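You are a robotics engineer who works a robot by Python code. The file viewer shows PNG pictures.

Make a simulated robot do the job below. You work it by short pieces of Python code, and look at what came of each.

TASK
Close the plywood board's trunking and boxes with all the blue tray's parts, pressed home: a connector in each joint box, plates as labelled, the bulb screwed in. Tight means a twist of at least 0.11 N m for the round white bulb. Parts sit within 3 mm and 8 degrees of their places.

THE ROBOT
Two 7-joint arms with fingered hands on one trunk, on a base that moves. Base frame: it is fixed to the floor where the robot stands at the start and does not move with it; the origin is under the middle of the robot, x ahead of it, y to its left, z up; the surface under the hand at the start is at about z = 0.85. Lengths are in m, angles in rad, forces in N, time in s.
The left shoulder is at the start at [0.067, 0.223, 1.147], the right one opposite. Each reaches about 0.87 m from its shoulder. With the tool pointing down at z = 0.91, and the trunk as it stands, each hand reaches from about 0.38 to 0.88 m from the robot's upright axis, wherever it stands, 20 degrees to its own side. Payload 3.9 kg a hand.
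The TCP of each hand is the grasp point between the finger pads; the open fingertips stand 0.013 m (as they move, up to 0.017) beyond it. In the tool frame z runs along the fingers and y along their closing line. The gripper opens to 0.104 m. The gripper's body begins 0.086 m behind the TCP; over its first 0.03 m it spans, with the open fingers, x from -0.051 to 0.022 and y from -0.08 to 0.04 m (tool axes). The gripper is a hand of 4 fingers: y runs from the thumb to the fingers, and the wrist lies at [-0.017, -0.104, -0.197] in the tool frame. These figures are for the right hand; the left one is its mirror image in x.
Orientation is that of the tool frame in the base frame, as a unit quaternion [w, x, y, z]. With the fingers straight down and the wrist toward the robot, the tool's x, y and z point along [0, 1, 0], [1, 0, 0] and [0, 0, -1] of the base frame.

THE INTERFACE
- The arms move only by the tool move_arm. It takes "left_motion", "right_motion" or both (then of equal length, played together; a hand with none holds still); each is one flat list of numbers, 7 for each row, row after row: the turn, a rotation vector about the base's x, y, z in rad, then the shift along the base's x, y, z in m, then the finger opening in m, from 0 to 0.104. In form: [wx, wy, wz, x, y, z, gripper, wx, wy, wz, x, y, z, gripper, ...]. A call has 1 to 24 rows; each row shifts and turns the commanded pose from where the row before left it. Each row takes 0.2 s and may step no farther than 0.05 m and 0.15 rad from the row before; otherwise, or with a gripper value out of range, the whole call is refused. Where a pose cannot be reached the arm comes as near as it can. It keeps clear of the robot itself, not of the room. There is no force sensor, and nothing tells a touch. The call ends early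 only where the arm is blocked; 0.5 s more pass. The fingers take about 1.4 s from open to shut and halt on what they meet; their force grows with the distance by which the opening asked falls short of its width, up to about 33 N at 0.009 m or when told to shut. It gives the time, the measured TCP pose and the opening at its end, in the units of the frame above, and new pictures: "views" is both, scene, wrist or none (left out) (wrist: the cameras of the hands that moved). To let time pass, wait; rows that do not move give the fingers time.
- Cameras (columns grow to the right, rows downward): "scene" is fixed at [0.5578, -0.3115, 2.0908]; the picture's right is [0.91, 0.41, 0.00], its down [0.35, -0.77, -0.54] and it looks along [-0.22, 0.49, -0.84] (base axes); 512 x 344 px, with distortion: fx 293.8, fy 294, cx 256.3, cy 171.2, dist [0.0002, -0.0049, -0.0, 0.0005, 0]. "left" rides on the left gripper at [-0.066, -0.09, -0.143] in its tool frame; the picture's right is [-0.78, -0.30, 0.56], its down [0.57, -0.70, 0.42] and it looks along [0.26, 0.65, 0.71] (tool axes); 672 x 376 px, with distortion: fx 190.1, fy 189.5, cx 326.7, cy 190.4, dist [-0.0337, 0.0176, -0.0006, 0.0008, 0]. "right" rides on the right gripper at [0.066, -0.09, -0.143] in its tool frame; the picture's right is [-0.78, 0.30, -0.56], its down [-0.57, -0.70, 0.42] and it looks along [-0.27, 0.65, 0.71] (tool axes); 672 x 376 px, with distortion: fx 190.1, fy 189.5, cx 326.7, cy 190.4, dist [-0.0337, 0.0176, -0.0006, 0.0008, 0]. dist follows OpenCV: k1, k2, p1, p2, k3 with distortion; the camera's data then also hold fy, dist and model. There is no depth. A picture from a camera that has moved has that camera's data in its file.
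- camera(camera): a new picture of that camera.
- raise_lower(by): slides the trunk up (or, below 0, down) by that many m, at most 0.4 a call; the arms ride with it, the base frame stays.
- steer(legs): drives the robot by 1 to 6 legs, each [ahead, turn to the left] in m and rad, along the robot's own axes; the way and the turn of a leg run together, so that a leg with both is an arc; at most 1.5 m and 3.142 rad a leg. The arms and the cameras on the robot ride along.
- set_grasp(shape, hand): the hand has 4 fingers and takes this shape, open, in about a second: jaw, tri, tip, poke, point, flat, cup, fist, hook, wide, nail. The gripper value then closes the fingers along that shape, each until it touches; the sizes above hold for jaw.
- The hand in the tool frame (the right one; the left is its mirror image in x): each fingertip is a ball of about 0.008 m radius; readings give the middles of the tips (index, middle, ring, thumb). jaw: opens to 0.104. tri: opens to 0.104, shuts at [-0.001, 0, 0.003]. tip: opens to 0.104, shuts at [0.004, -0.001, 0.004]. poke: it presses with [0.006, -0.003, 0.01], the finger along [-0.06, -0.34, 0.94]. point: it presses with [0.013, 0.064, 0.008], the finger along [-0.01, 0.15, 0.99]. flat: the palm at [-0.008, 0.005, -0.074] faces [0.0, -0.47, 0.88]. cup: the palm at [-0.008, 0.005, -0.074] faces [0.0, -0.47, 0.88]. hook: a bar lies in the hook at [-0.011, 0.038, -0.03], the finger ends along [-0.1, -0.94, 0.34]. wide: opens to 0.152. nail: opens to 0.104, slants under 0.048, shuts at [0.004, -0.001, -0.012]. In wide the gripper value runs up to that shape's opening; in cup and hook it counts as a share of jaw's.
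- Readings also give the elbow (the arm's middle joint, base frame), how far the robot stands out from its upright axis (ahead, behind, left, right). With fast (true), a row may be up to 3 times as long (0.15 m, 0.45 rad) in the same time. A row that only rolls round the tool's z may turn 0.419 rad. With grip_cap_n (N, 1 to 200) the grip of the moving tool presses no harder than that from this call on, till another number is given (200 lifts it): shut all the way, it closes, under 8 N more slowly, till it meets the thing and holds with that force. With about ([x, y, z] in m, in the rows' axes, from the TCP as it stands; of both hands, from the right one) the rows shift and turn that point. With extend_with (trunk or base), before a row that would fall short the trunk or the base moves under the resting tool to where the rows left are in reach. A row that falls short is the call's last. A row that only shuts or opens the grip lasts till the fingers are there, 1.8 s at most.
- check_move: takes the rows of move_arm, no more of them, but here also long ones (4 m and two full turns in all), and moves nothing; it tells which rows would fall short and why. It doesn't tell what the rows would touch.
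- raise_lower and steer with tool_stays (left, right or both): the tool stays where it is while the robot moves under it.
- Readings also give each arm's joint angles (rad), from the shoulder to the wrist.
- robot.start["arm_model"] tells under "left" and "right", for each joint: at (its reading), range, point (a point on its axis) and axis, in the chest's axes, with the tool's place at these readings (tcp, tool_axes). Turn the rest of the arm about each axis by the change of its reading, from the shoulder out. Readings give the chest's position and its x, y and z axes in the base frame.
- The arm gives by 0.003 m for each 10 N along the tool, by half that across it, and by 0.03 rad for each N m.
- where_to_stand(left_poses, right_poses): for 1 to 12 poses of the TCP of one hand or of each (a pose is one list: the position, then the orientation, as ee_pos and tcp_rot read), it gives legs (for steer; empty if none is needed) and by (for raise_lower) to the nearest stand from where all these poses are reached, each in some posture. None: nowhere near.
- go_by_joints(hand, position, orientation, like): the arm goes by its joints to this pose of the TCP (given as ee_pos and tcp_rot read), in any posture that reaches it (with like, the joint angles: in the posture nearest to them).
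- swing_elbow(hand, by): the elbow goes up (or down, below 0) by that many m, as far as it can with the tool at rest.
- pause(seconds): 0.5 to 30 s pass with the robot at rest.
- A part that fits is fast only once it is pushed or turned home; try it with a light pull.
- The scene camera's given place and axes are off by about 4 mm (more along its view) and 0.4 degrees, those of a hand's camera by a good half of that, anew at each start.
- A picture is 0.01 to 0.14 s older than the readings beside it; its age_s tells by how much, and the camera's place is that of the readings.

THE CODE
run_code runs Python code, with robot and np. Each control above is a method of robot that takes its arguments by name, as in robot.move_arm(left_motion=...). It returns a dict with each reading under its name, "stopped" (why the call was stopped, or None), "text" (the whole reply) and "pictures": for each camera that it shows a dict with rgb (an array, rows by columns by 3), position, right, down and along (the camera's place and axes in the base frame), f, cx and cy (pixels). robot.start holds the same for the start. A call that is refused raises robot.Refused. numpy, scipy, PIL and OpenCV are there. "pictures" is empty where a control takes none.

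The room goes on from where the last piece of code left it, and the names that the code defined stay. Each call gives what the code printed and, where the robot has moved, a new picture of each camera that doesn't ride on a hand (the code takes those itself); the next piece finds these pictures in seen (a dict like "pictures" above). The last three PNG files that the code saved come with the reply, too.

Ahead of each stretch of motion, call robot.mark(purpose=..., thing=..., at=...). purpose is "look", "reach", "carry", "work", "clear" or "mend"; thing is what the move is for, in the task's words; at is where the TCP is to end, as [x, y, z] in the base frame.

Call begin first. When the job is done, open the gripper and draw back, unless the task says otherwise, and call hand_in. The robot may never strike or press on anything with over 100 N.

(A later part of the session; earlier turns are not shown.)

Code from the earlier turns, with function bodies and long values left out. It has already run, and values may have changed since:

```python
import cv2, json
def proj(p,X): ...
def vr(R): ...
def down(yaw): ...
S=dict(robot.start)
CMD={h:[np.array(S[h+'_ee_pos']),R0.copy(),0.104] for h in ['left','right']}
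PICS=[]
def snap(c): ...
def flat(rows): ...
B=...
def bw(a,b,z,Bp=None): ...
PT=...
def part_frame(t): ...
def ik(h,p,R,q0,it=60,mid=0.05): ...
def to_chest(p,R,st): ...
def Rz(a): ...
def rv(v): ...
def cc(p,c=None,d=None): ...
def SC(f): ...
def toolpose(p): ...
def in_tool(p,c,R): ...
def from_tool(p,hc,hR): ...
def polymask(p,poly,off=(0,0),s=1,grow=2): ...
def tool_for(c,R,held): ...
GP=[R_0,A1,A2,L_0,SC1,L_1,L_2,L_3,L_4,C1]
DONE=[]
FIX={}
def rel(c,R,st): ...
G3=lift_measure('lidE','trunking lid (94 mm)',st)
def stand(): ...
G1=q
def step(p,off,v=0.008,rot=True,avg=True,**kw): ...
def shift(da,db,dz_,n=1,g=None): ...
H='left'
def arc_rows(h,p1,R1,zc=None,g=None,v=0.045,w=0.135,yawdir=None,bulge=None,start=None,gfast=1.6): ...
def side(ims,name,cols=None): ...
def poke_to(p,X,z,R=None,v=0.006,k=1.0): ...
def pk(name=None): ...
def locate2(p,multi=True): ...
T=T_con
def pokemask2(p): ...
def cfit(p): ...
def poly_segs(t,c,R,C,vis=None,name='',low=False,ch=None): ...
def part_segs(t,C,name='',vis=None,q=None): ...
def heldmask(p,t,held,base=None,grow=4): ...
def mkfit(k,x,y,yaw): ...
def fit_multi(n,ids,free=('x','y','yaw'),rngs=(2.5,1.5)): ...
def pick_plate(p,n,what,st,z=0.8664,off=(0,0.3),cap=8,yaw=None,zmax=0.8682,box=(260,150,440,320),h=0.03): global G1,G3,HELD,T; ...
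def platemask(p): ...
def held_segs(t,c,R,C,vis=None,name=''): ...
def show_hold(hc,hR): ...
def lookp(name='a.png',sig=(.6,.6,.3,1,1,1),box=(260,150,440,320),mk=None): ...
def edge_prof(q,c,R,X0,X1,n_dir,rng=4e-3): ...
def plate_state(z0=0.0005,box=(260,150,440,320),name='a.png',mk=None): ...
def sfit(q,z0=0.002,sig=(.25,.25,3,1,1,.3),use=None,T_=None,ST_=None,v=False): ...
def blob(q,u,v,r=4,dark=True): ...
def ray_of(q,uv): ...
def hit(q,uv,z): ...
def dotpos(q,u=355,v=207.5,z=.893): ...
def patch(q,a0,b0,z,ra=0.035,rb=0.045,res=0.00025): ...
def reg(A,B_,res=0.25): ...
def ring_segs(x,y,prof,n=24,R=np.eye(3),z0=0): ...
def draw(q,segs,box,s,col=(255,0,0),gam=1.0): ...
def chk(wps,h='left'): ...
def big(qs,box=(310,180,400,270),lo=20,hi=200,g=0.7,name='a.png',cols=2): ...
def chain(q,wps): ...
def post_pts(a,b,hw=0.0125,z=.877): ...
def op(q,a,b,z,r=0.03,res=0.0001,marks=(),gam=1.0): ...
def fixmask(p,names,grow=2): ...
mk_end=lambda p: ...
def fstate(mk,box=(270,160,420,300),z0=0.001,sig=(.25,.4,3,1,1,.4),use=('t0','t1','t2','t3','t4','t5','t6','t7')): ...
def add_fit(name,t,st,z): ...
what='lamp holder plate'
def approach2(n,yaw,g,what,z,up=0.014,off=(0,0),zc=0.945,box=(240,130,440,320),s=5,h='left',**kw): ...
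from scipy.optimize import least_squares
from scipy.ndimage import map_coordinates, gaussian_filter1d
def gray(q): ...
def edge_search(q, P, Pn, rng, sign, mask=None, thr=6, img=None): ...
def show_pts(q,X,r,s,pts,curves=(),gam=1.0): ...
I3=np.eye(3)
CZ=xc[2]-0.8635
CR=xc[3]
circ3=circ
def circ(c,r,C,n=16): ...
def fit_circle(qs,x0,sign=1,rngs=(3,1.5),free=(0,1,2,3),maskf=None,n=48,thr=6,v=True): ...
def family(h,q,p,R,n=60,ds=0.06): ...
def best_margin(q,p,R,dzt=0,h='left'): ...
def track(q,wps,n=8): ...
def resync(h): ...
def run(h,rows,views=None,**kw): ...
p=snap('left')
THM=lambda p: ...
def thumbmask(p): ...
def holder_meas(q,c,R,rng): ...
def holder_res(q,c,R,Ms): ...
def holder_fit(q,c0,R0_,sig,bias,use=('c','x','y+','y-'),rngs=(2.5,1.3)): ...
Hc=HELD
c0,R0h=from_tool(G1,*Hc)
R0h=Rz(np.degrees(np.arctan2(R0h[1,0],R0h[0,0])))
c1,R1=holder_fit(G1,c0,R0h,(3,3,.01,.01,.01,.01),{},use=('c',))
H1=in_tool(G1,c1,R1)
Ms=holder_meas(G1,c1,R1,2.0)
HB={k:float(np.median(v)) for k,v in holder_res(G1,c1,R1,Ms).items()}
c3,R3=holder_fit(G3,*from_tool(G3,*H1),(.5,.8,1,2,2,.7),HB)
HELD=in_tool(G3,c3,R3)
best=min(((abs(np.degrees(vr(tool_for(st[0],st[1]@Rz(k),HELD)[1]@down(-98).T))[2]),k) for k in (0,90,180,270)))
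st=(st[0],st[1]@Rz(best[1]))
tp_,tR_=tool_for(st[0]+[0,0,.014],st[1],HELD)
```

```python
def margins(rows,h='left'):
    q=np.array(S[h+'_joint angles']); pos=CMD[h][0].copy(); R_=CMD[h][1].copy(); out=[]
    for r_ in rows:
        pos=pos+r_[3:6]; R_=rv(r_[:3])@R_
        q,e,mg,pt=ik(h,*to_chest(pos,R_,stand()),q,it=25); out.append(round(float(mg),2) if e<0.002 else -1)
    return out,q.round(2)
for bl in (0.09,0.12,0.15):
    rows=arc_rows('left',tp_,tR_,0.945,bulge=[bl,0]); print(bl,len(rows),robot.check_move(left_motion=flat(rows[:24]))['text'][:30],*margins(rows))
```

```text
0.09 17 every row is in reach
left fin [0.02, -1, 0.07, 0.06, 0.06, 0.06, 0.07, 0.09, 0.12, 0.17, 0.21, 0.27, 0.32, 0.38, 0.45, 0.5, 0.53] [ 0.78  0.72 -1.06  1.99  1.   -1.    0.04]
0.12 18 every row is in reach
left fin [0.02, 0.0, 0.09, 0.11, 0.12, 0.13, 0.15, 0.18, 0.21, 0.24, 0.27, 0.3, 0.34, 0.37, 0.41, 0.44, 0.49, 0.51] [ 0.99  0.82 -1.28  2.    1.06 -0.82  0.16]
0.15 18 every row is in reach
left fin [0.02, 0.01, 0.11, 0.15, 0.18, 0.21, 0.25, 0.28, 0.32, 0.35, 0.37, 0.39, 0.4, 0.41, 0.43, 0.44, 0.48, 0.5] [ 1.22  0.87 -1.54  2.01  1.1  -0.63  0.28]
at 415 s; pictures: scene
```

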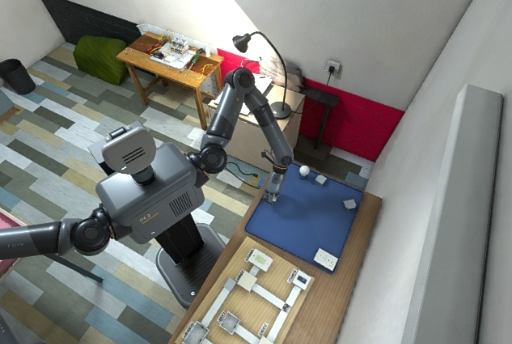

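```python
from scipy.special import comb
def bez_rows(h,ctrl,R1,g=None,v=0.045,w=0.135,yawdir=None,rs=(0.05,0.9),gs=(0.1,0.7),start=None):
    p0,R0_,g0=CMD[h] if start is None else start; C=np.vstack([p0,ctrl]); n_=len(C)-1; u=np.linspace(0,1,600); g=g0 if g is None else g
    X=sum(comb(n_,i)*np.outer(u**i*(1-u)**(n_-i),C[i]) for i in range(n_+1))
    a=vr(R1@R0_.T)
    if yawdir is not None and a[2]*yawdir<0 and abs(a[2])>1: a=a/np.linalg.norm(a)*(np.linalg.norm(a)-2*np.pi)
    ss=lambda x:(lambda y:y*y*(3-2*y))(np.clip(x,0,1)); s=ss((u-rs[0])/(rs[1]-rs[0])); sg=ss((u-gs[0])/(gs[1]-gs[0]))
    cost=np.r_[0,np.cumsum(np.maximum(np.linalg.norm(np.diff(X,axis=0),axis=1)/v,np.diff(s)*np.linalg.norm(a)/w))]
    n=max(2,int(np.ceil(cost[-1]))+2); wts=np.ones(n);wts[0]=.55;wts[-1]=.35
    if n>3: wts[-2]=.75
    ui=np.interp(np.r_[0,np.cumsum(wts)]/wts.sum()*cost[-1],cost+u*1e-9,u); ui[-1]=1
    Xi=np.array([np.interp(ui,u,X[:,k]) for k in range(3)]).T; si=np.interp(ui,u,s); gi=np.interp(ui,u,sg)
    return np.array([list(a*(si[i+1]-si[i]))+list(Xi[i+1]-Xi[i])+[g0+(g-g0)*gi[i+1]] for i in range(n)])
def path_of(rows,h='left'): return CMD[h][0]+np.cumsum(rows[:,3:6],0)
tgt=tp_+[0.0005,-0.0005,0.0005]
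rows=bez_rows('left',[[0.47,0.29,.93],[0.56,0.1,.96],[0.46,-0.15,.96],tgt+[0,0,.06],tgt+[0,0,.04],tgt],tR_)
print(path_of(rows).round(3)); print(robot.check_move(left_motion=flat(rows[:24]))['text'][:30],*margins(rows))
```

```text
[[ 0.372  0.293  0.902]
 [ 0.408  0.274  0.913]
 [ 0.435  0.245  0.922]
 [ 0.455  0.21   0.93 ]
 [ 0.469  0.171  0.936]
 [ 0.477  0.131  0.942]
 [ 0.481  0.09   0.946]
 [ 0.482  0.049  0.95 ]
 [ 0.48   0.007  0.953]
 [ 0.476 -0.034  0.955]
 [ 0.469 -0.075  0.957]
 [ 0.461 -0.115  0.958]
 [ 0.451 -0.155  0.958]
 [ 0.439 -0.195  0.956]
 [ 0.426 -0.233  0.948]
 [ 0.419 -0.251  0.926]
 [ 0.419 -0.251  0.911]]
every row is in reach
left fin [0.11, 0.17, 0.23, 0.21, 0.18, 0.15, 0.12, 0.1, 0.1, 0.12, 0.15, 0.2, 0.26, 0.33, 0.42, 0.49, 0.51] [ 1.01  0.83 -1.3   2.    1.07 -0.8   0.16]
at 415 s; pictures: scene
```

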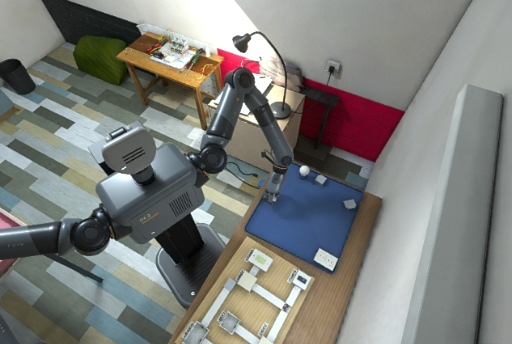

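```python
ST=st; ERR=[]
robot.mark(purpose='carry',thing=what,at=[float(x) for x in tool_for(*ST,HELD)[0]])
def forget(n):
    PT.pop(n,None)
    for p in GP: p['blocks']=[b for b in p['blocks'] if b['o']!=n]
forget('holder')
run('left',rows)
def hlook(sig=(.5,.6,.7,1.5,1.5,.7),use=('c','x','y+','y-')):
    p=snap('left'); p['mask']=heldmask(p,T,HELD)|thumbmask(p)
    c,R=from_tool(p,*HELD); m=np.zeros(p['rgb'].shape[:2],np.uint8); cv2.fillConvexPoly(m,cv2.convexHull(np.round(proj(cc(p),np.vstack([circ3(c,R,.023,.028),circ3(c,R,.023,0)]))).astype(np.int32)),1); p['mask']|=m>0
    p['skip']=tuple(DONE); tp,tR=locate2(p); print('tool vs cmd',((tp-CMD[H][0])*1e3).round(1),np.degrees(vr(tR@CMD[H][1].T)).round(2),'n',[len(b['idx']) for b in p['blocks']],'d',p['d'].round(2))
    print('pred',*rel(*from_tool(p,*HELD),ST)); c,R=holder_fit(p,*from_tool(p,*HELD),sig,HB,use); p['seen']=(c,R); print('seen',*rel(c,R,ST))
    show_pts(p,c+[0,0,.008],70,6,[m[2] for m in p['Ms']],[circ3(c,R,CR,CZ)]).save('a.png'); return p
p=hlook(use=('c','y+'))
```

```text
left t=419.1 pos [ 0.4196 -0.2507  0.91  ] err mm [ 0.9  0.6 -1.2] rot err [ 0.21 -0.29  0.17] gap 0.0522 q [ 1.16  0.86 -1.47  2.    1.09 -0.68  0.26]
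tool vs cmd [ 0.1 -0.8 -1.7] [ 0.01 -0.25  0.44] n [58, 41, 8, 56, 104, 50, 29] d [-0.12 -0.1  -0.12 -1.08  0.5   1.22]
pred [ 0.84 -1.19 12.83] [ 0.05 -0.25  0.44]
dx [ 0.91  0.68 -0.17 -0.44  0.49 -0.01] {'c': (25, -0.05), 'y+': (4, 0.0)}
seen [ 1.74 -0.5  12.66] [-0.4   0.24  0.44]
at 419 s; pictures: scene, a.png
```

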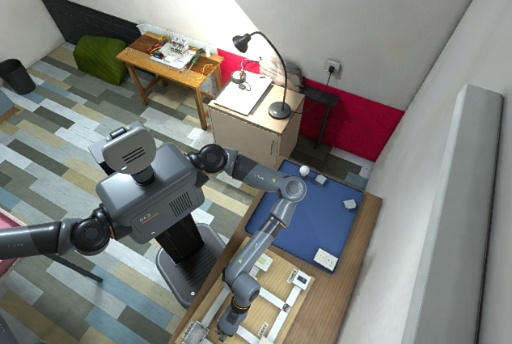

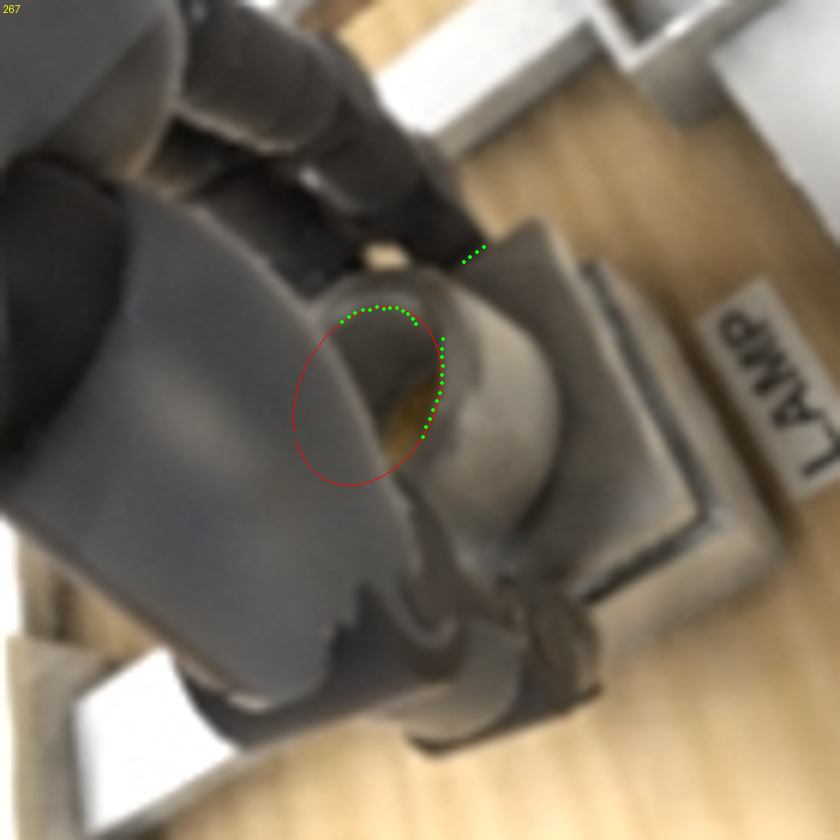

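```python
c,R=from_tool(p,*HELD); hw=T['L']/2
def outline(c,R,zs=(0,-0.0065)): return [(c+R@np.array([hw*a[0],hw*a[1],z]),c+R@np.array([hw*b[0],hw*b[1],z])) for z in zs for a,b in zip([(1,1),(1,-1),(-1,-1),(-1,1)],[(1,-1),(-1,-1),(-1,1),(1,1)])]
def cs_(c,R,r,z): C=circ3(c,R,r,z); return [(C[i-1],C[i]) for i in range(len(C))]
bx=(295,180,385,270)
ims=[draw(q,outline(*from_tool(q,*HELD))+cs_(*from_tool(q,*HELD),.0195,0)+cs_(*from_tool(q,*HELD),CR,CZ),bx,8,gam=g) for q,g in ((G3,1.3),(p,0.6))]+[draw(q,[],bx,8,gam=g) for q,g in ((G3,1.3),(p,0.6))]
side(ims,'a.png',2); print(np.round(p['tips'][[0,1,3]]*1e3,1).tolist())
```

```text
[[-10.2, 33.4, 4.5], [10.3, 34.0, 3.4], [1.2, -36.6, 3.0]]
at 419 s; pictures: a.png
```

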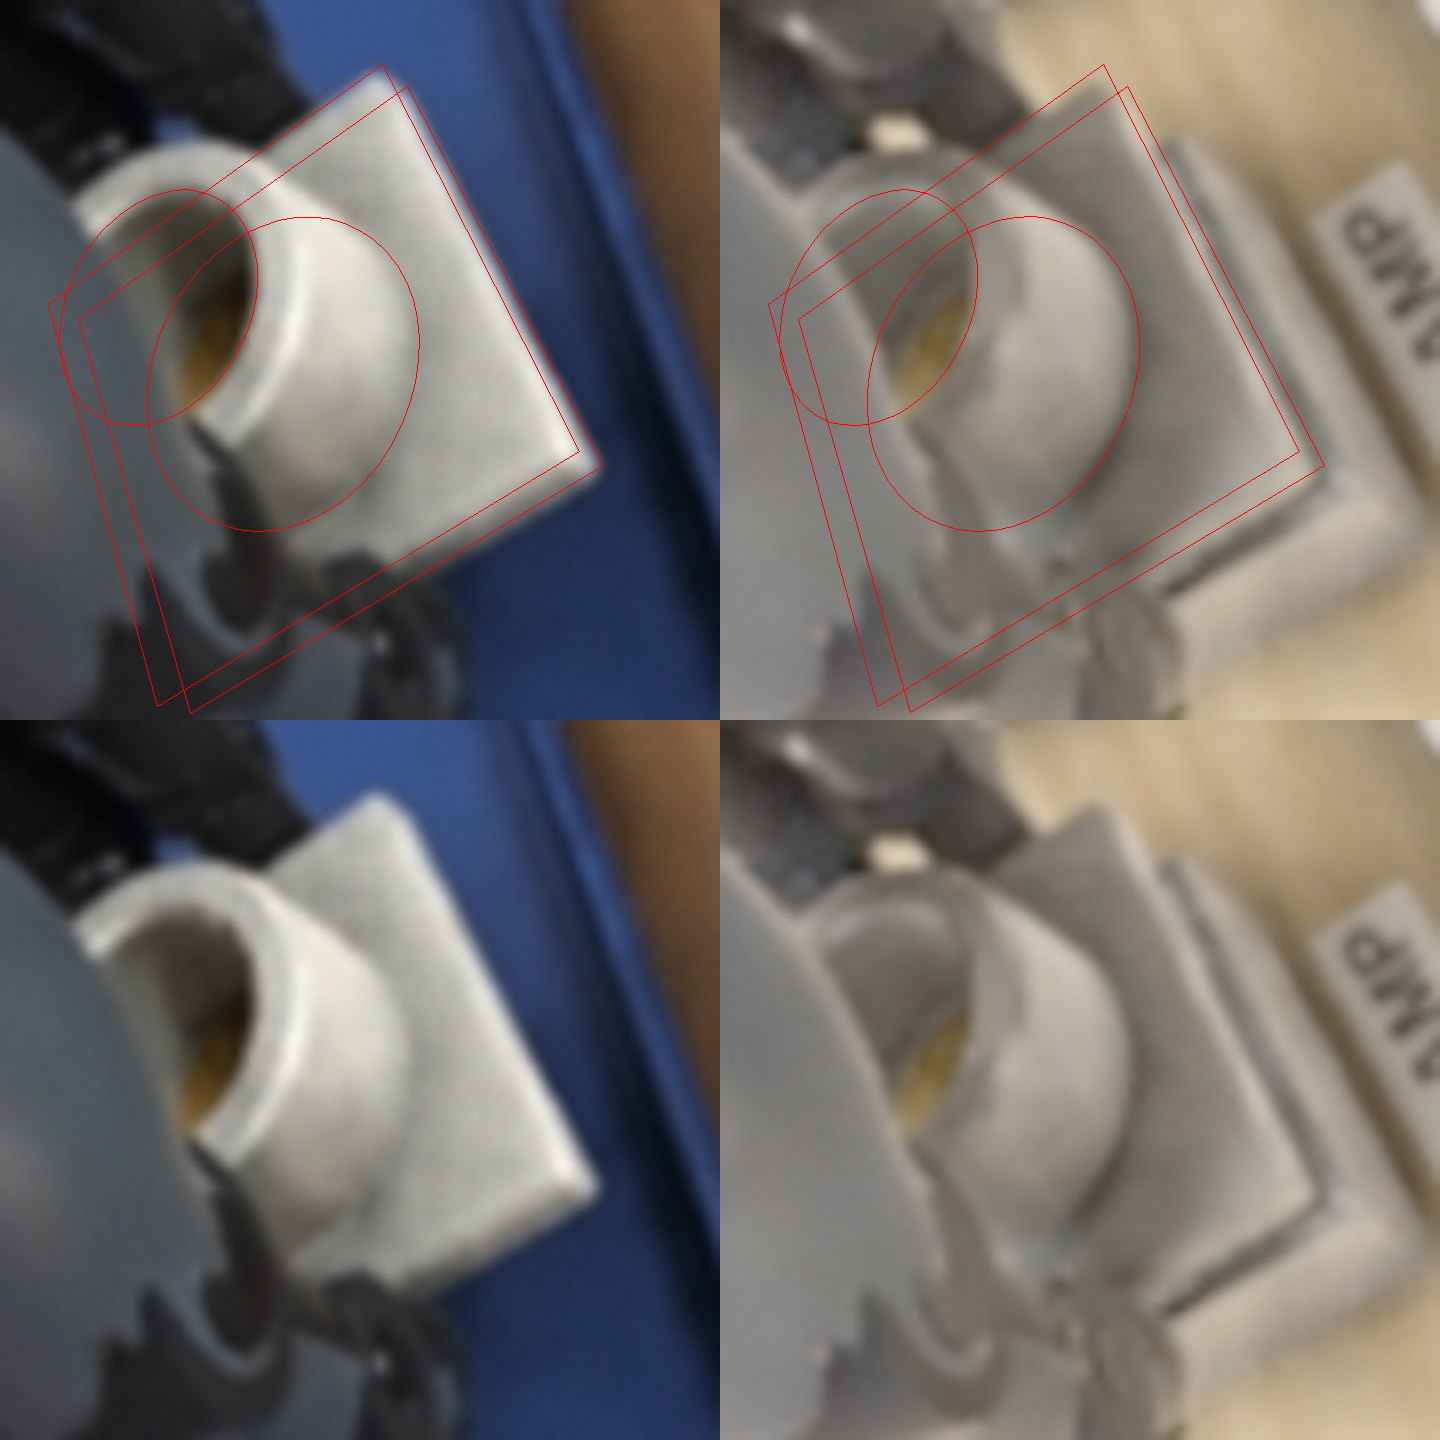

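```python
c,R=from_tool(p,*HELD); HELD=in_tool(p,c+Rz(B['yaw'])@np.array([0.6,0.65,0])*1e-3,R); show_hold(*HELD)
step(p,(0,0,9.5),avg=False)
p=hlook(use=('c','y+'))
```

```text
in tool [ 1.19 -0.96  4.85] rot [-0.16 -0.36 -0.1 ] k 90
left t=419.8 pos [ 0.4173 -0.249   0.9062] err mm [-0.   1.6 -1.7] rot err [ 0.36 -0.2   0.15] gap 0.0522 q [ 1.16  0.86 -1.48  2.    1.1  -0.68  0.24]
tool vs cmd [-0.2 -1.3 -1. ] [ 0.36 -0.16  0.49] n [58, 39, 6, 52, 104, 43, 28] d [-0.02 -0.1  -0.16 -1.86 -0.59  3.16]
pred [-0.28 -0.5  10.2 ] [0.33 0.14 0.04]
dx [ 0.37  0.1   0.16 -0.58  0.03 -0.01] {'c': (23, -0.07), 'y+': (4, 0.0)}
seen [ 0.09 -0.4  10.36] [-0.25  0.17  0.03]
at 420 s; pictures: scene, a.png
```

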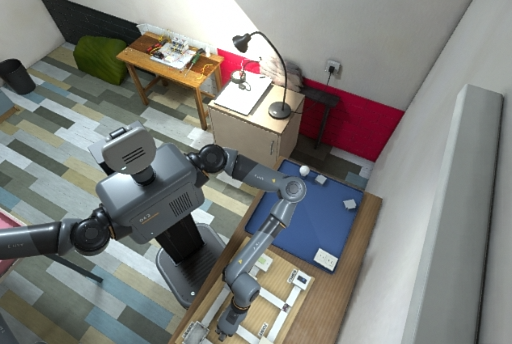

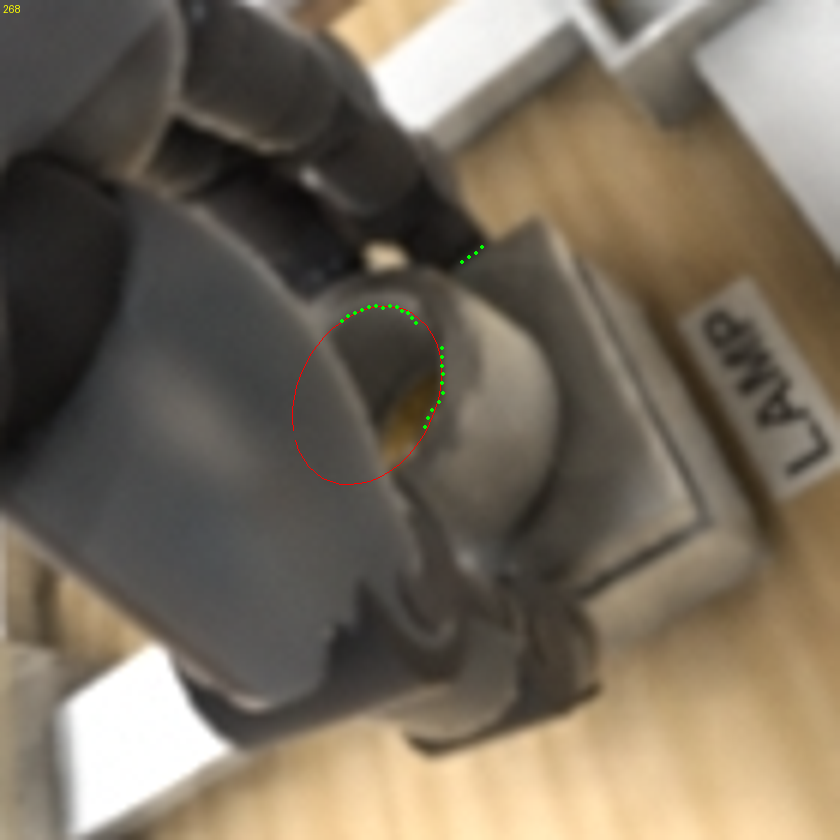

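```python
print([(b['o'],len(b['idx'])) for b in p['blocks']])
hw2=B['ws']/2
def rect(a,b,ha,hb,z): P_=[bw(a+i*ha,b+j*hb,z) for i,j in [(1,1),(1,-1),(-1,-1),(-1,1)]]; return [(P_[i-1],P_[i]) for i in range(4)]
sg=rect(B['a3'],B['bj'],hw2,hw2,B['zb'])+rect(B['a3'],B['bj'],hw2+.0022,hw2+.0022,B['zb'])+rect(B['a3'],B['bj'],hw2+.0022,hw2+.0022,.861)+rect(B['a4'],B['be'],hw2,B['wl']/2,B['zb'])
for n in FIX:
    if n!='end':
        t=FIX[n]; c,R=part_frame(t); P_=[c+R@np.array([i*t['L']/2,j*t['W']/2,0]) for i,j in [(1,1),(1,-1),(-1,-1),(-1,1)]]; sg+=[(P_[i-1]+(P_[i]-P_[i-1])*k/6,P_[i-1]+(P_[i]-P_[i-1])*(k+1)/6) for i in range(4) for k in range(6)]
draw(p,sg,(250,110,550,370),5).save('a.png')
```

```text
[('B', 58), ('lidG', 39), ('lidE', 6), ('lidB', 52), ('lidH', 104), ('cov2', 43), ('end', 28)]
at 420 s; pictures: a.png
```

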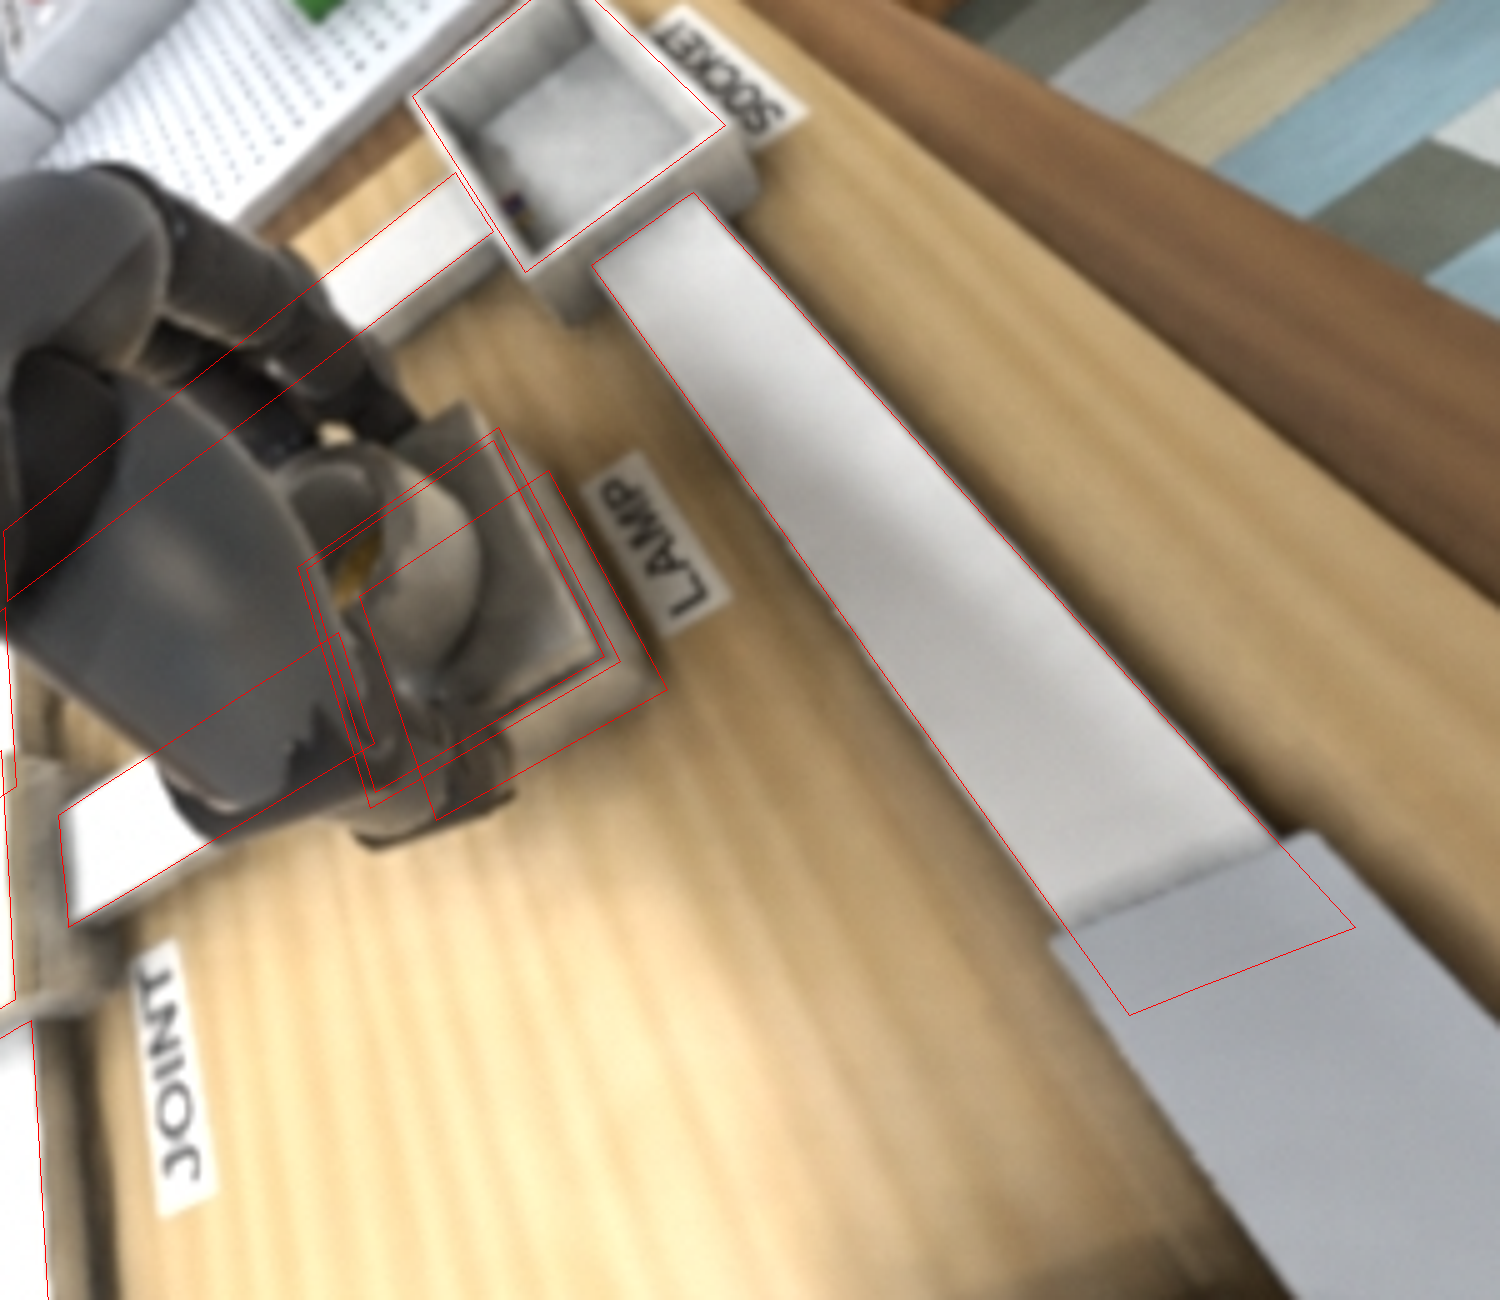

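```python
shift(0.1,0.45,-7.0,n=5)
p=hlook(use=('c','y+'),sig=(.5,.6,1,3,3,.7))
big(PICS[-2:],box=(295,180,385,270),lo=10,hi=170)
```

```text
left t=420.9 pos [ 0.4185 -0.2501  0.9019] err mm [1. 0. 1.] rot err [ 0.36 -0.09  0.27] gap 0.0522 q [ 1.15  0.85 -1.48  1.99  1.1  -0.67  0.24]
tool vs cmd [ 0.4 -1.4  0.4] [ 0.28 -0.15  0.54] n [58, 39, 9, 53, 104, 30, 30] d [-0.08 -0.1  -0.18 -0.52 -1.18  1.99]
pred [ 0.46 -0.08  4.58] [0.25 0.14 0.09]
dx [ 0.89  0.22  0.44 -0.38  0.55 -0.1 ] {'c': (25, 0.05), 'y+': (5, 0.02)}
seen [1.35 0.14 5.02] [-0.13  0.68 -0.01]
at 421 s; pictures: scene, a.png
```

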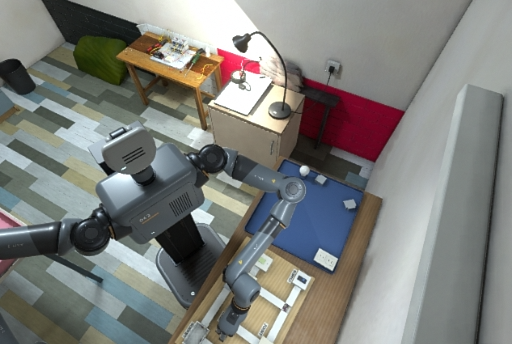

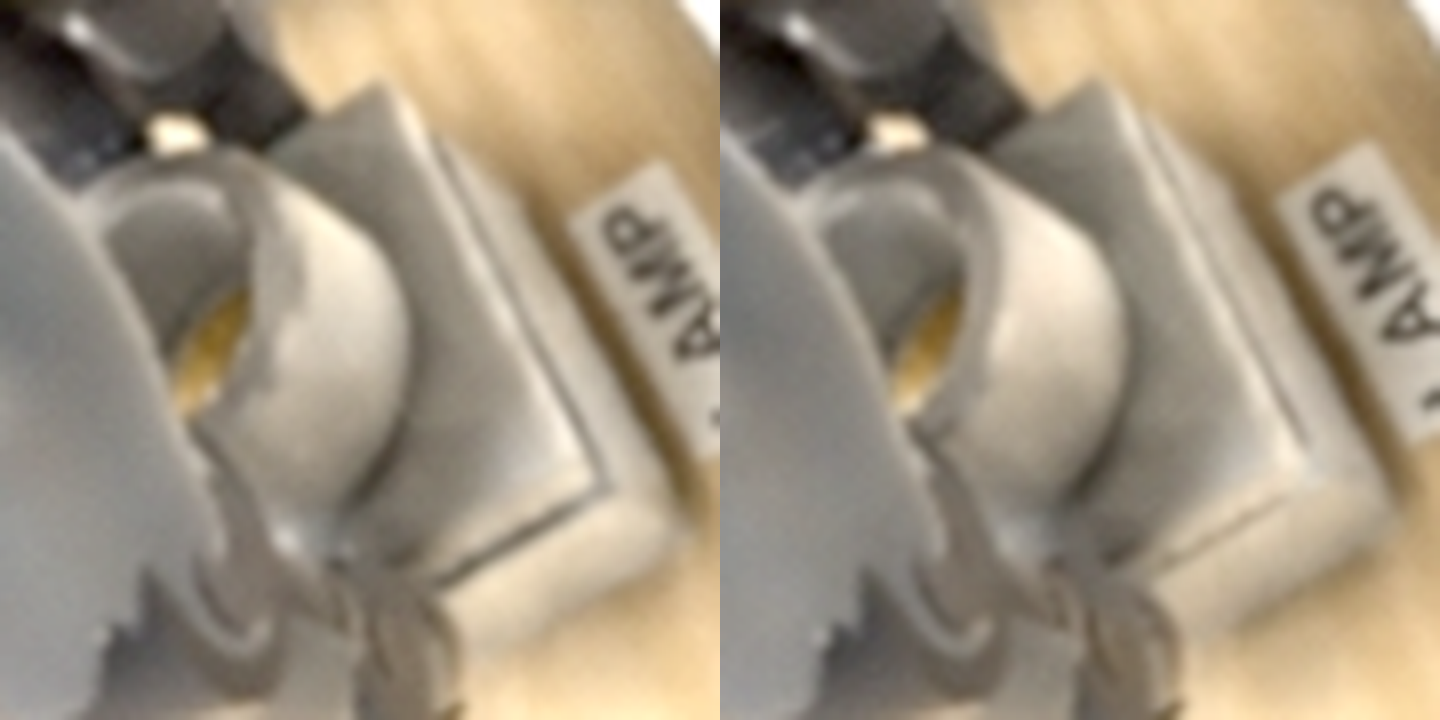

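```python
qa,qb=PICS[-2],PICS[-1]
def dense_align(qa,qb,HELDa,pts,sig=(1,1,3,5,5,2),verbose=True):
    # photometric fit of the part's motion in the hand; pts in part frame
    ca,Ra=from_tool(qa,*HELDa); cb,Rb_=from_tool(qb,*HELDa)
    hp=lambda q:(lambda g:(cv2.GaussianBlur(g,(0,0),0.6)-cv2.GaussianBlur(g,(0,0),2.5))/cv2.GaussianBlur(g,(0,0),4))(gray(q))
    ga,gb=hp(qa),hp(qb); ua=proj(cc(qa),ca+pts@Ra.T); va=map_coordinates(ga,ua[:,::-1].T,order=3)
    def res(x):
        ub=proj(cc(qb),cb+Rb_@x[:3]*1e-3+pts@(Rb_@rv(np.radians(x[3:]))).T); return np.r_[(map_coordinates(gb,ub[:,::-1].T,order=3)-va)/0.05,x/np.array(sig)*3]
    r=least_squares(res,np.zeros(6),loss='soft_l1',diff_step=None,x_scale=1.0); x=r.x
    if verbose: print('move in hand',x.round(2),'cost',round(r.cost,1),'from',round(0.5*np.sum(2*(np.sqrt(1+res(np.zeros(6))**2)-1)),1))
    return cb+Rb_@x[:3]*1e-3,Rb_@rv(np.radians(x[3:]))
c,R=from_tool(qa,*HELD); print(np.degrees(np.arctan2(R[1,0],R[0,0]))-B['yaw'])
hw=T['L']/2; pts=[]
for s in np.arange(-.027,.028,.001):
    for d in (-.002,-.001,0,): pts.append((-hw-d,s,0))
    if s<-.005:
        for d in (-.002,-.001,0): pts.append((s,hw+d,0))
        pts.append((s,hw,-.002))
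    if s<-.014:
        for d in (-.001,0,.001): pts.append((s,-hw-d,0))
for a in np.radians(np.arange(120,250,4)):
    for r_ in (.0185,.0195,.0205,.0215): pts.append((r_*np.cos(a),r_*np.sin(a),0))
for a in np.radians(np.arange(120,300,4)):
    for r_ in (.0125,.0135,.0145,.0155): pts.append((r_*np.cos(a),r_*np.sin(a),CZ))
pts=np.array(pts); HP=pts
c2,R2=dense_align(qa,qb,HELD,pts); print(rel(c2,R2,ST))
bx=(310,180,380,250)
side([draw(qa,outline(*from_tool(qa,*HELD),zs=(0,)),bx,10,gam=0.7),draw(qb,outline(*from_tool(qb,*HELD),zs=(0,)),bx,10,gam=0.7),draw(qa,[],bx,10,gam=0.7),draw(qb,outline(c2,R2,zs=(0,)),bx,10,gam=0.7)],'a.png',2)
```

```text
0.043252608851210184
move in hand [ 0.01 -0.14  0.13 -0.08  1.25 -0.17] cost 152.1 from 242.6
(array([ 0.48, -0.22,  4.71]), array([ 0.17,  1.39, -0.07]))
at 421 s; pictures: a.png
```

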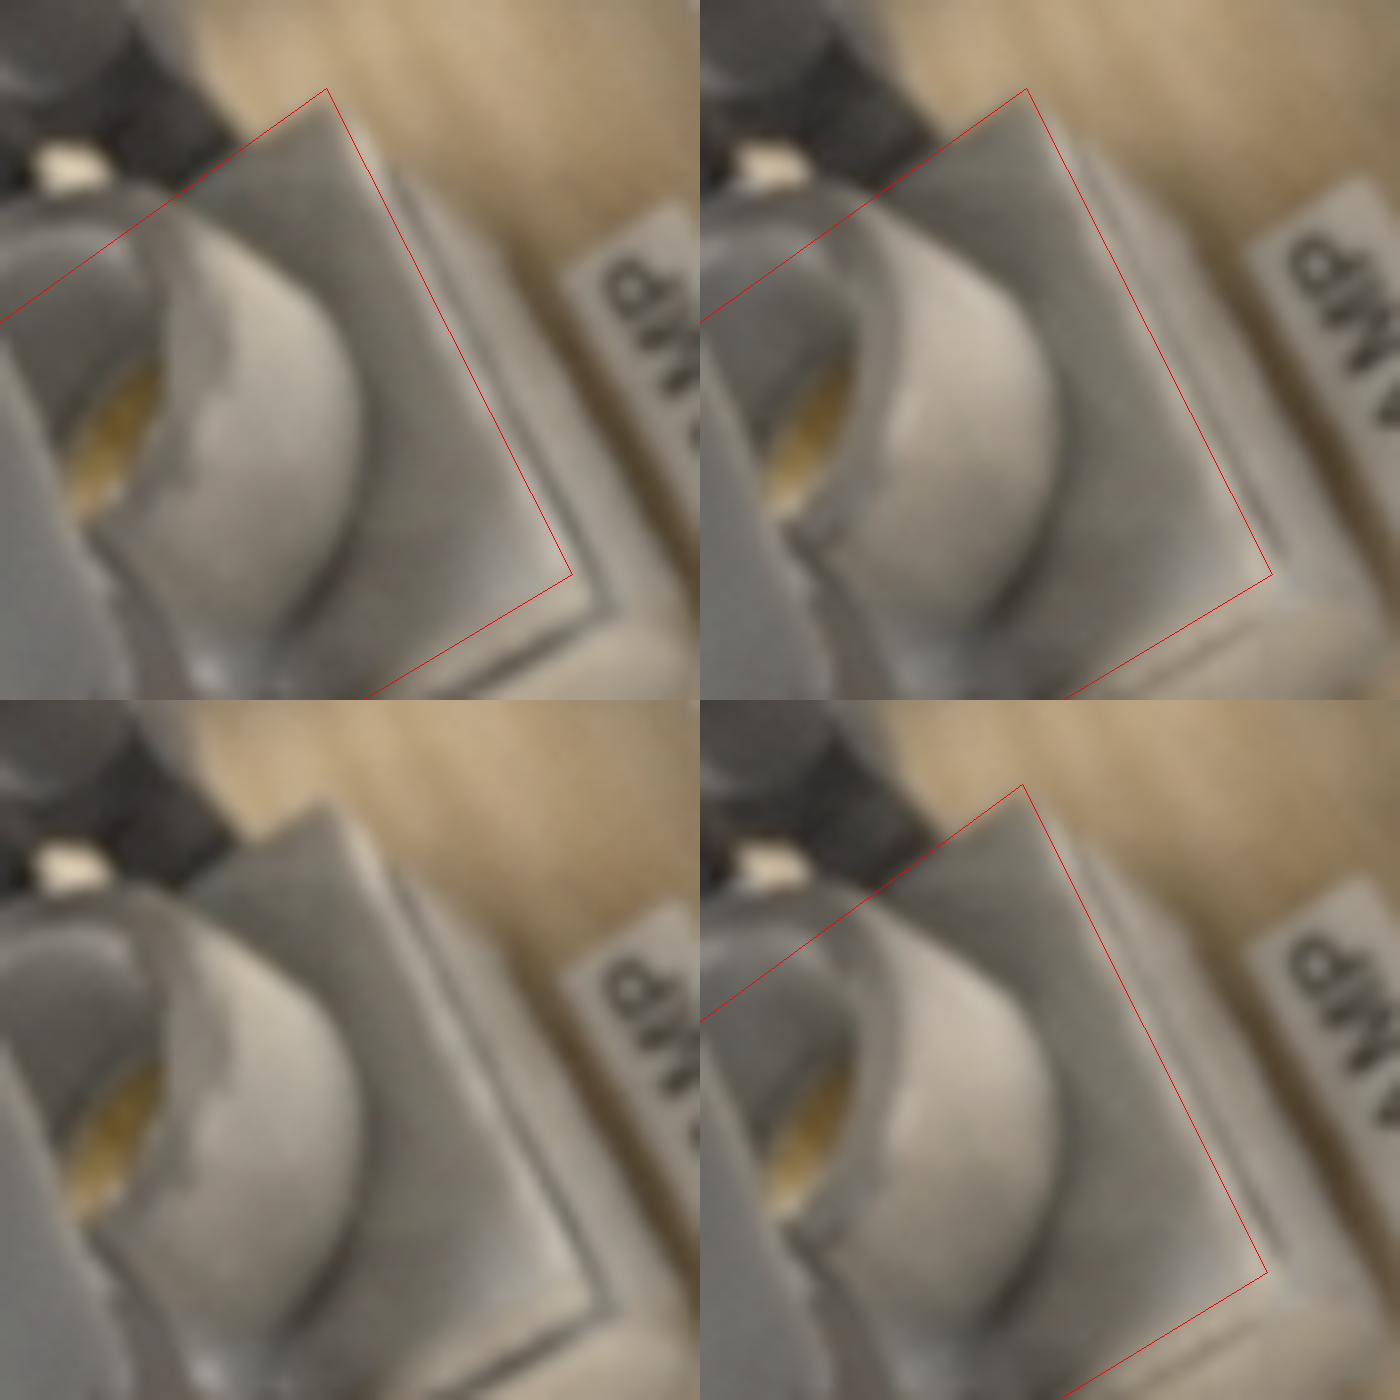

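```python
shift(1.1,0,-1.5,n=3)
p=hlook(use=('c','y+'),sig=(.5,.6,1,3,3,.7)); c2,R2=dense_align(qa,p,HELD,HP); print(rel(c2,R2,ST))
big(PICS[-2:],box=(295,180,385,270),lo=10,hi=170)
```

```text
left t=421.7 pos [ 0.4183 -0.2513  0.8993] err mm [-0.3 -1.  -0.1] rot err [ 0.47 -0.21  0.27] gap 0.0522 q [ 1.15  0.85 -1.48  1.98  1.1  -0.67  0.24]
tool vs cmd [-0.6 -1.6  0.8] [ 0.3  -0.16  0.53] n [58, 41, 8, 53, 104, 21, 28] d [-0.08 -0.08 -0.14 -0.69 -1.25  1.4 ]
pred [ 0.61 -0.44  3.51] [0.27 0.13 0.09]
dx [ 0.32  0.13 -0.14 -0.42  2.27  0.14] {'c': (20, 0.14), 'y+': (5, -0.15)}
seen [ 0.93 -0.31  3.37] [-0.15  2.39  0.23]
move in hand [ 0.01 -0.72 -0.75 -0.23  2.31 -0.04] cost 233.5 from 334.8
(array([ 0.62, -1.15,  2.76]), array([0.04, 2.43, 0.05]))
at 422 s; pictures: scene, a.png
```

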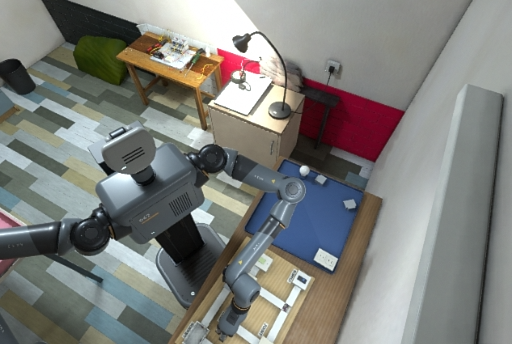

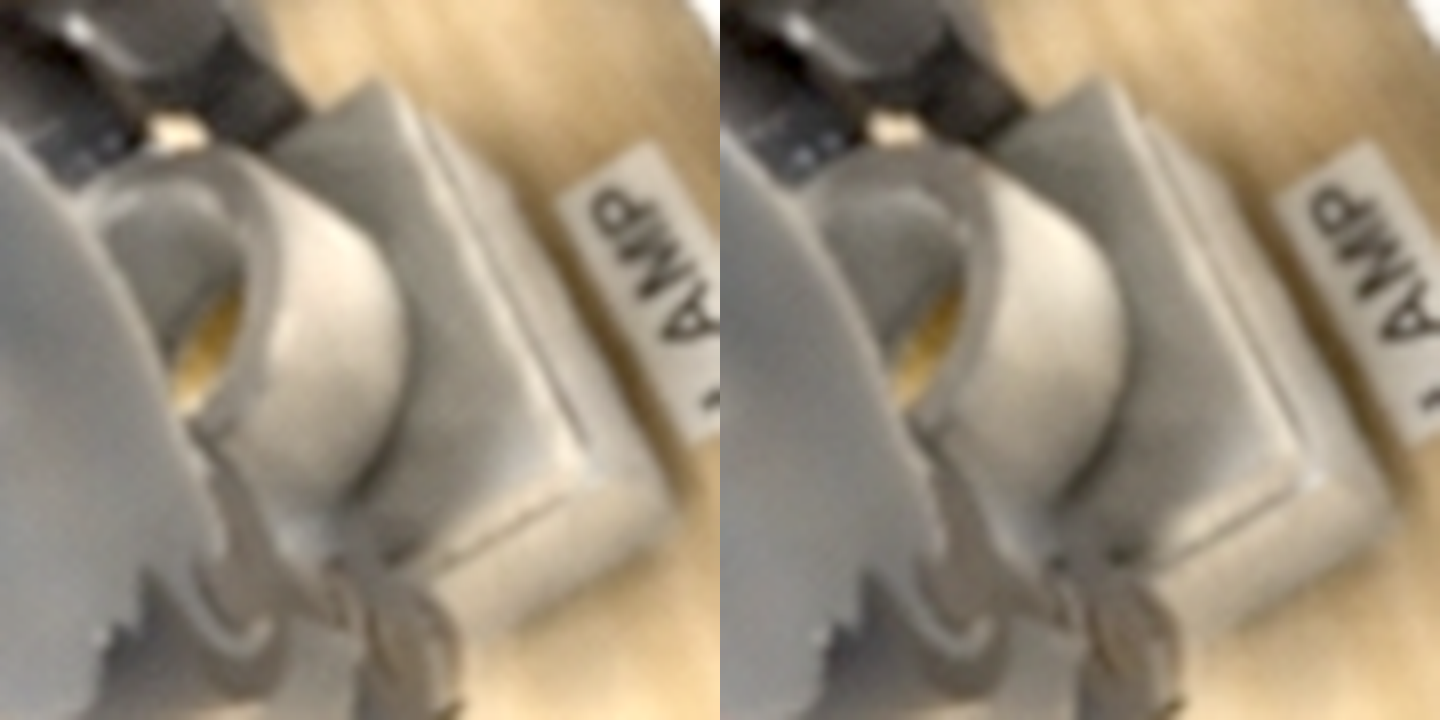

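```python
shift(1.4,0.2,-0.5,n=2)
p=hlook(use=('c','y+'),sig=(.5,.6,1,3,3,.7)); c2,R2=dense_align(qa,p,HELD,HP); print(rel(c2,R2,ST))
big(PICS[-2:],box=(295,180,385,270),lo=10,hi=170)
```

```text
left t=422.2 pos [ 0.4188 -0.2509  0.8988] err mm [-1.2 -0.6 -0.1] rot err [0.37 0.03 0.04] gap 0.0523 q [ 1.15  0.85 -1.48  1.98  1.1  -0.67  0.23]
tool vs cmd [-1.8 -1.7  0.3] [ 0.33 -0.11  0.37] n [58, 40, 9, 41, 103, 34, 28] d [-0.1  -0.13 -0.18 -1.81 -0.9   0.56]
pred [ 0.83 -0.47  2.48] [ 0.3   0.18 -0.07]
dx [ 0.19 -0.2   0.28 -0.25 -0.99  0.23] {'c': (20, 0.05), 'y+': (4, -0.03)}
seen [ 1.02 -0.67  2.76] [ 0.05 -0.81  0.16]
move in hand [-0.97 -0.72 -1.81 -0.12  3.59  0.66] cost 334.4 from 589.3
(array([-0.15, -1.18,  0.68]), array([0.19, 3.77, 0.6 ]))
at 422 s; pictures: scene, a.png
```

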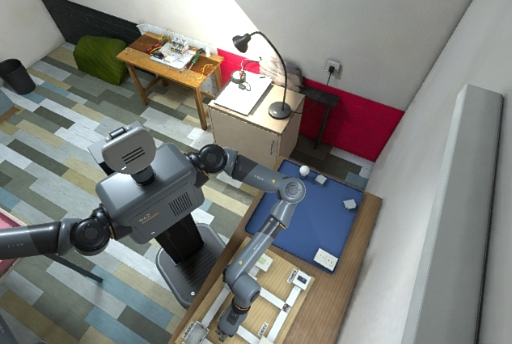

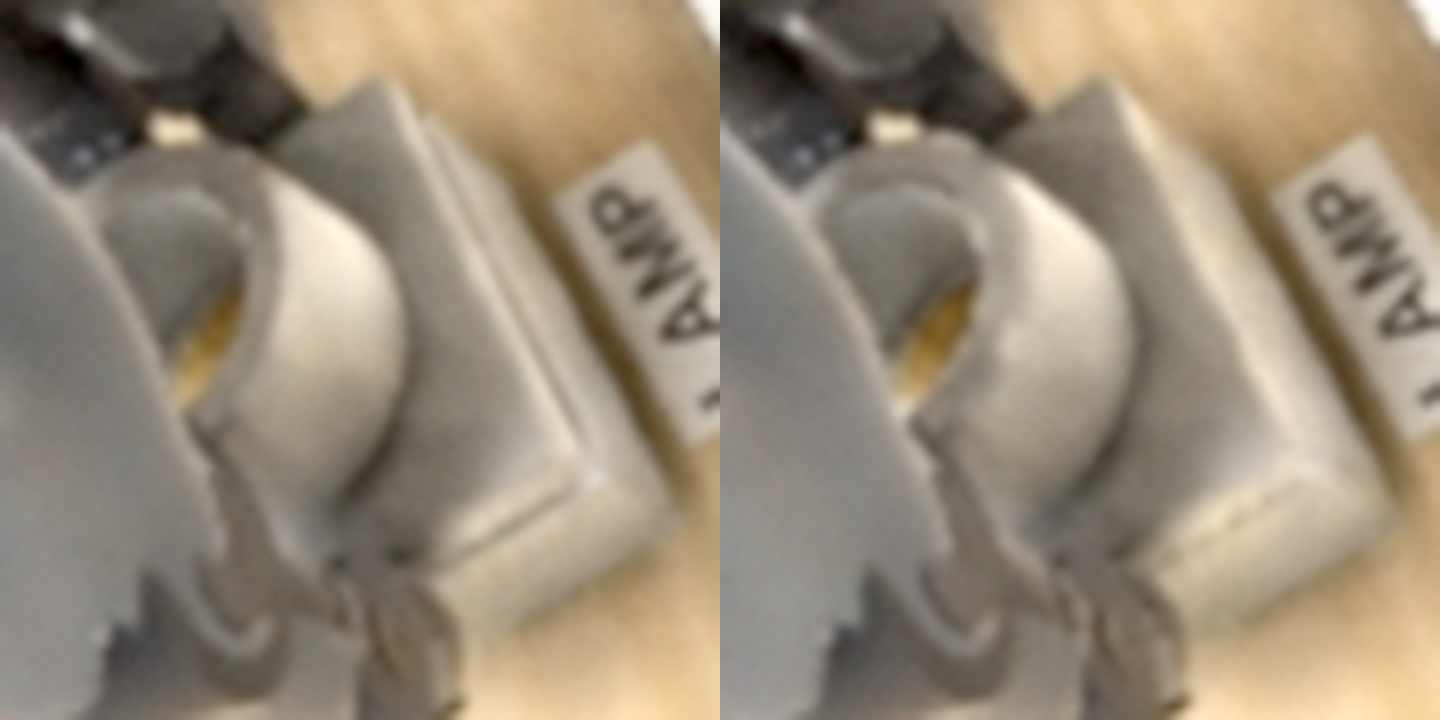

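```python
robot.mark(purpose='work',thing=what,at=[float(x) for x in tool_for(*ST,HELD)[0]])
d_=Rz(B['yaw'])@np.array([-0.0009,0.0002,0]); qloose=p
run(H,np.array([[0,0,0,*(d_+[0,0,-0.0012]),0.0],[0,0,0,0,0,-0.0018,0.0]]+[[0,0,0,0,0,-0.0028,0.0]]*4),grip_cap_n=22)
p=hlook(use=('c','y+'),sig=(.5,.6,3,1,1,.7)); print(np.round(p['tips'][[0,1,3]]*1e3,1).tolist())
big(PICS[-2:],box=(295,180,385,270),lo=10,hi=170)
```

```text
left t=423.6 pos [ 0.4175 -0.2513  0.8942] err mm [-1.6 -1.3  9.5] rot err [-0.12 -0.4   0.04] gap 0.0486 q [ 1.14  0.84 -1.48  1.97  1.08 -0.66  0.23]
tool vs cmd [-1.6 -2.9  9.7] [-0.35 -0.47  0.44] n [58, 40, 10, 40, 103, 32, 27] d [ 0.   -0.04 -0.14 -0.68 -0.81  1.03]
pred [ 0.32 -1.54 -2.3 ] [-0.33 -0.27 -0.01]
dx [ 1.25  0.22  2.01 -1.03  0.59  0.15] {'c': (21, 0.08), 'y+': (5, -0.03)}
seen [ 1.56 -1.31 -0.29] [-1.36  0.33  0.14]
[[-10.3, 31.4, 3.7], [11.3, 31.3, 3.6], [0.3, -35.1, 3.1]]
at 424 s; pictures: scene, a.png
```

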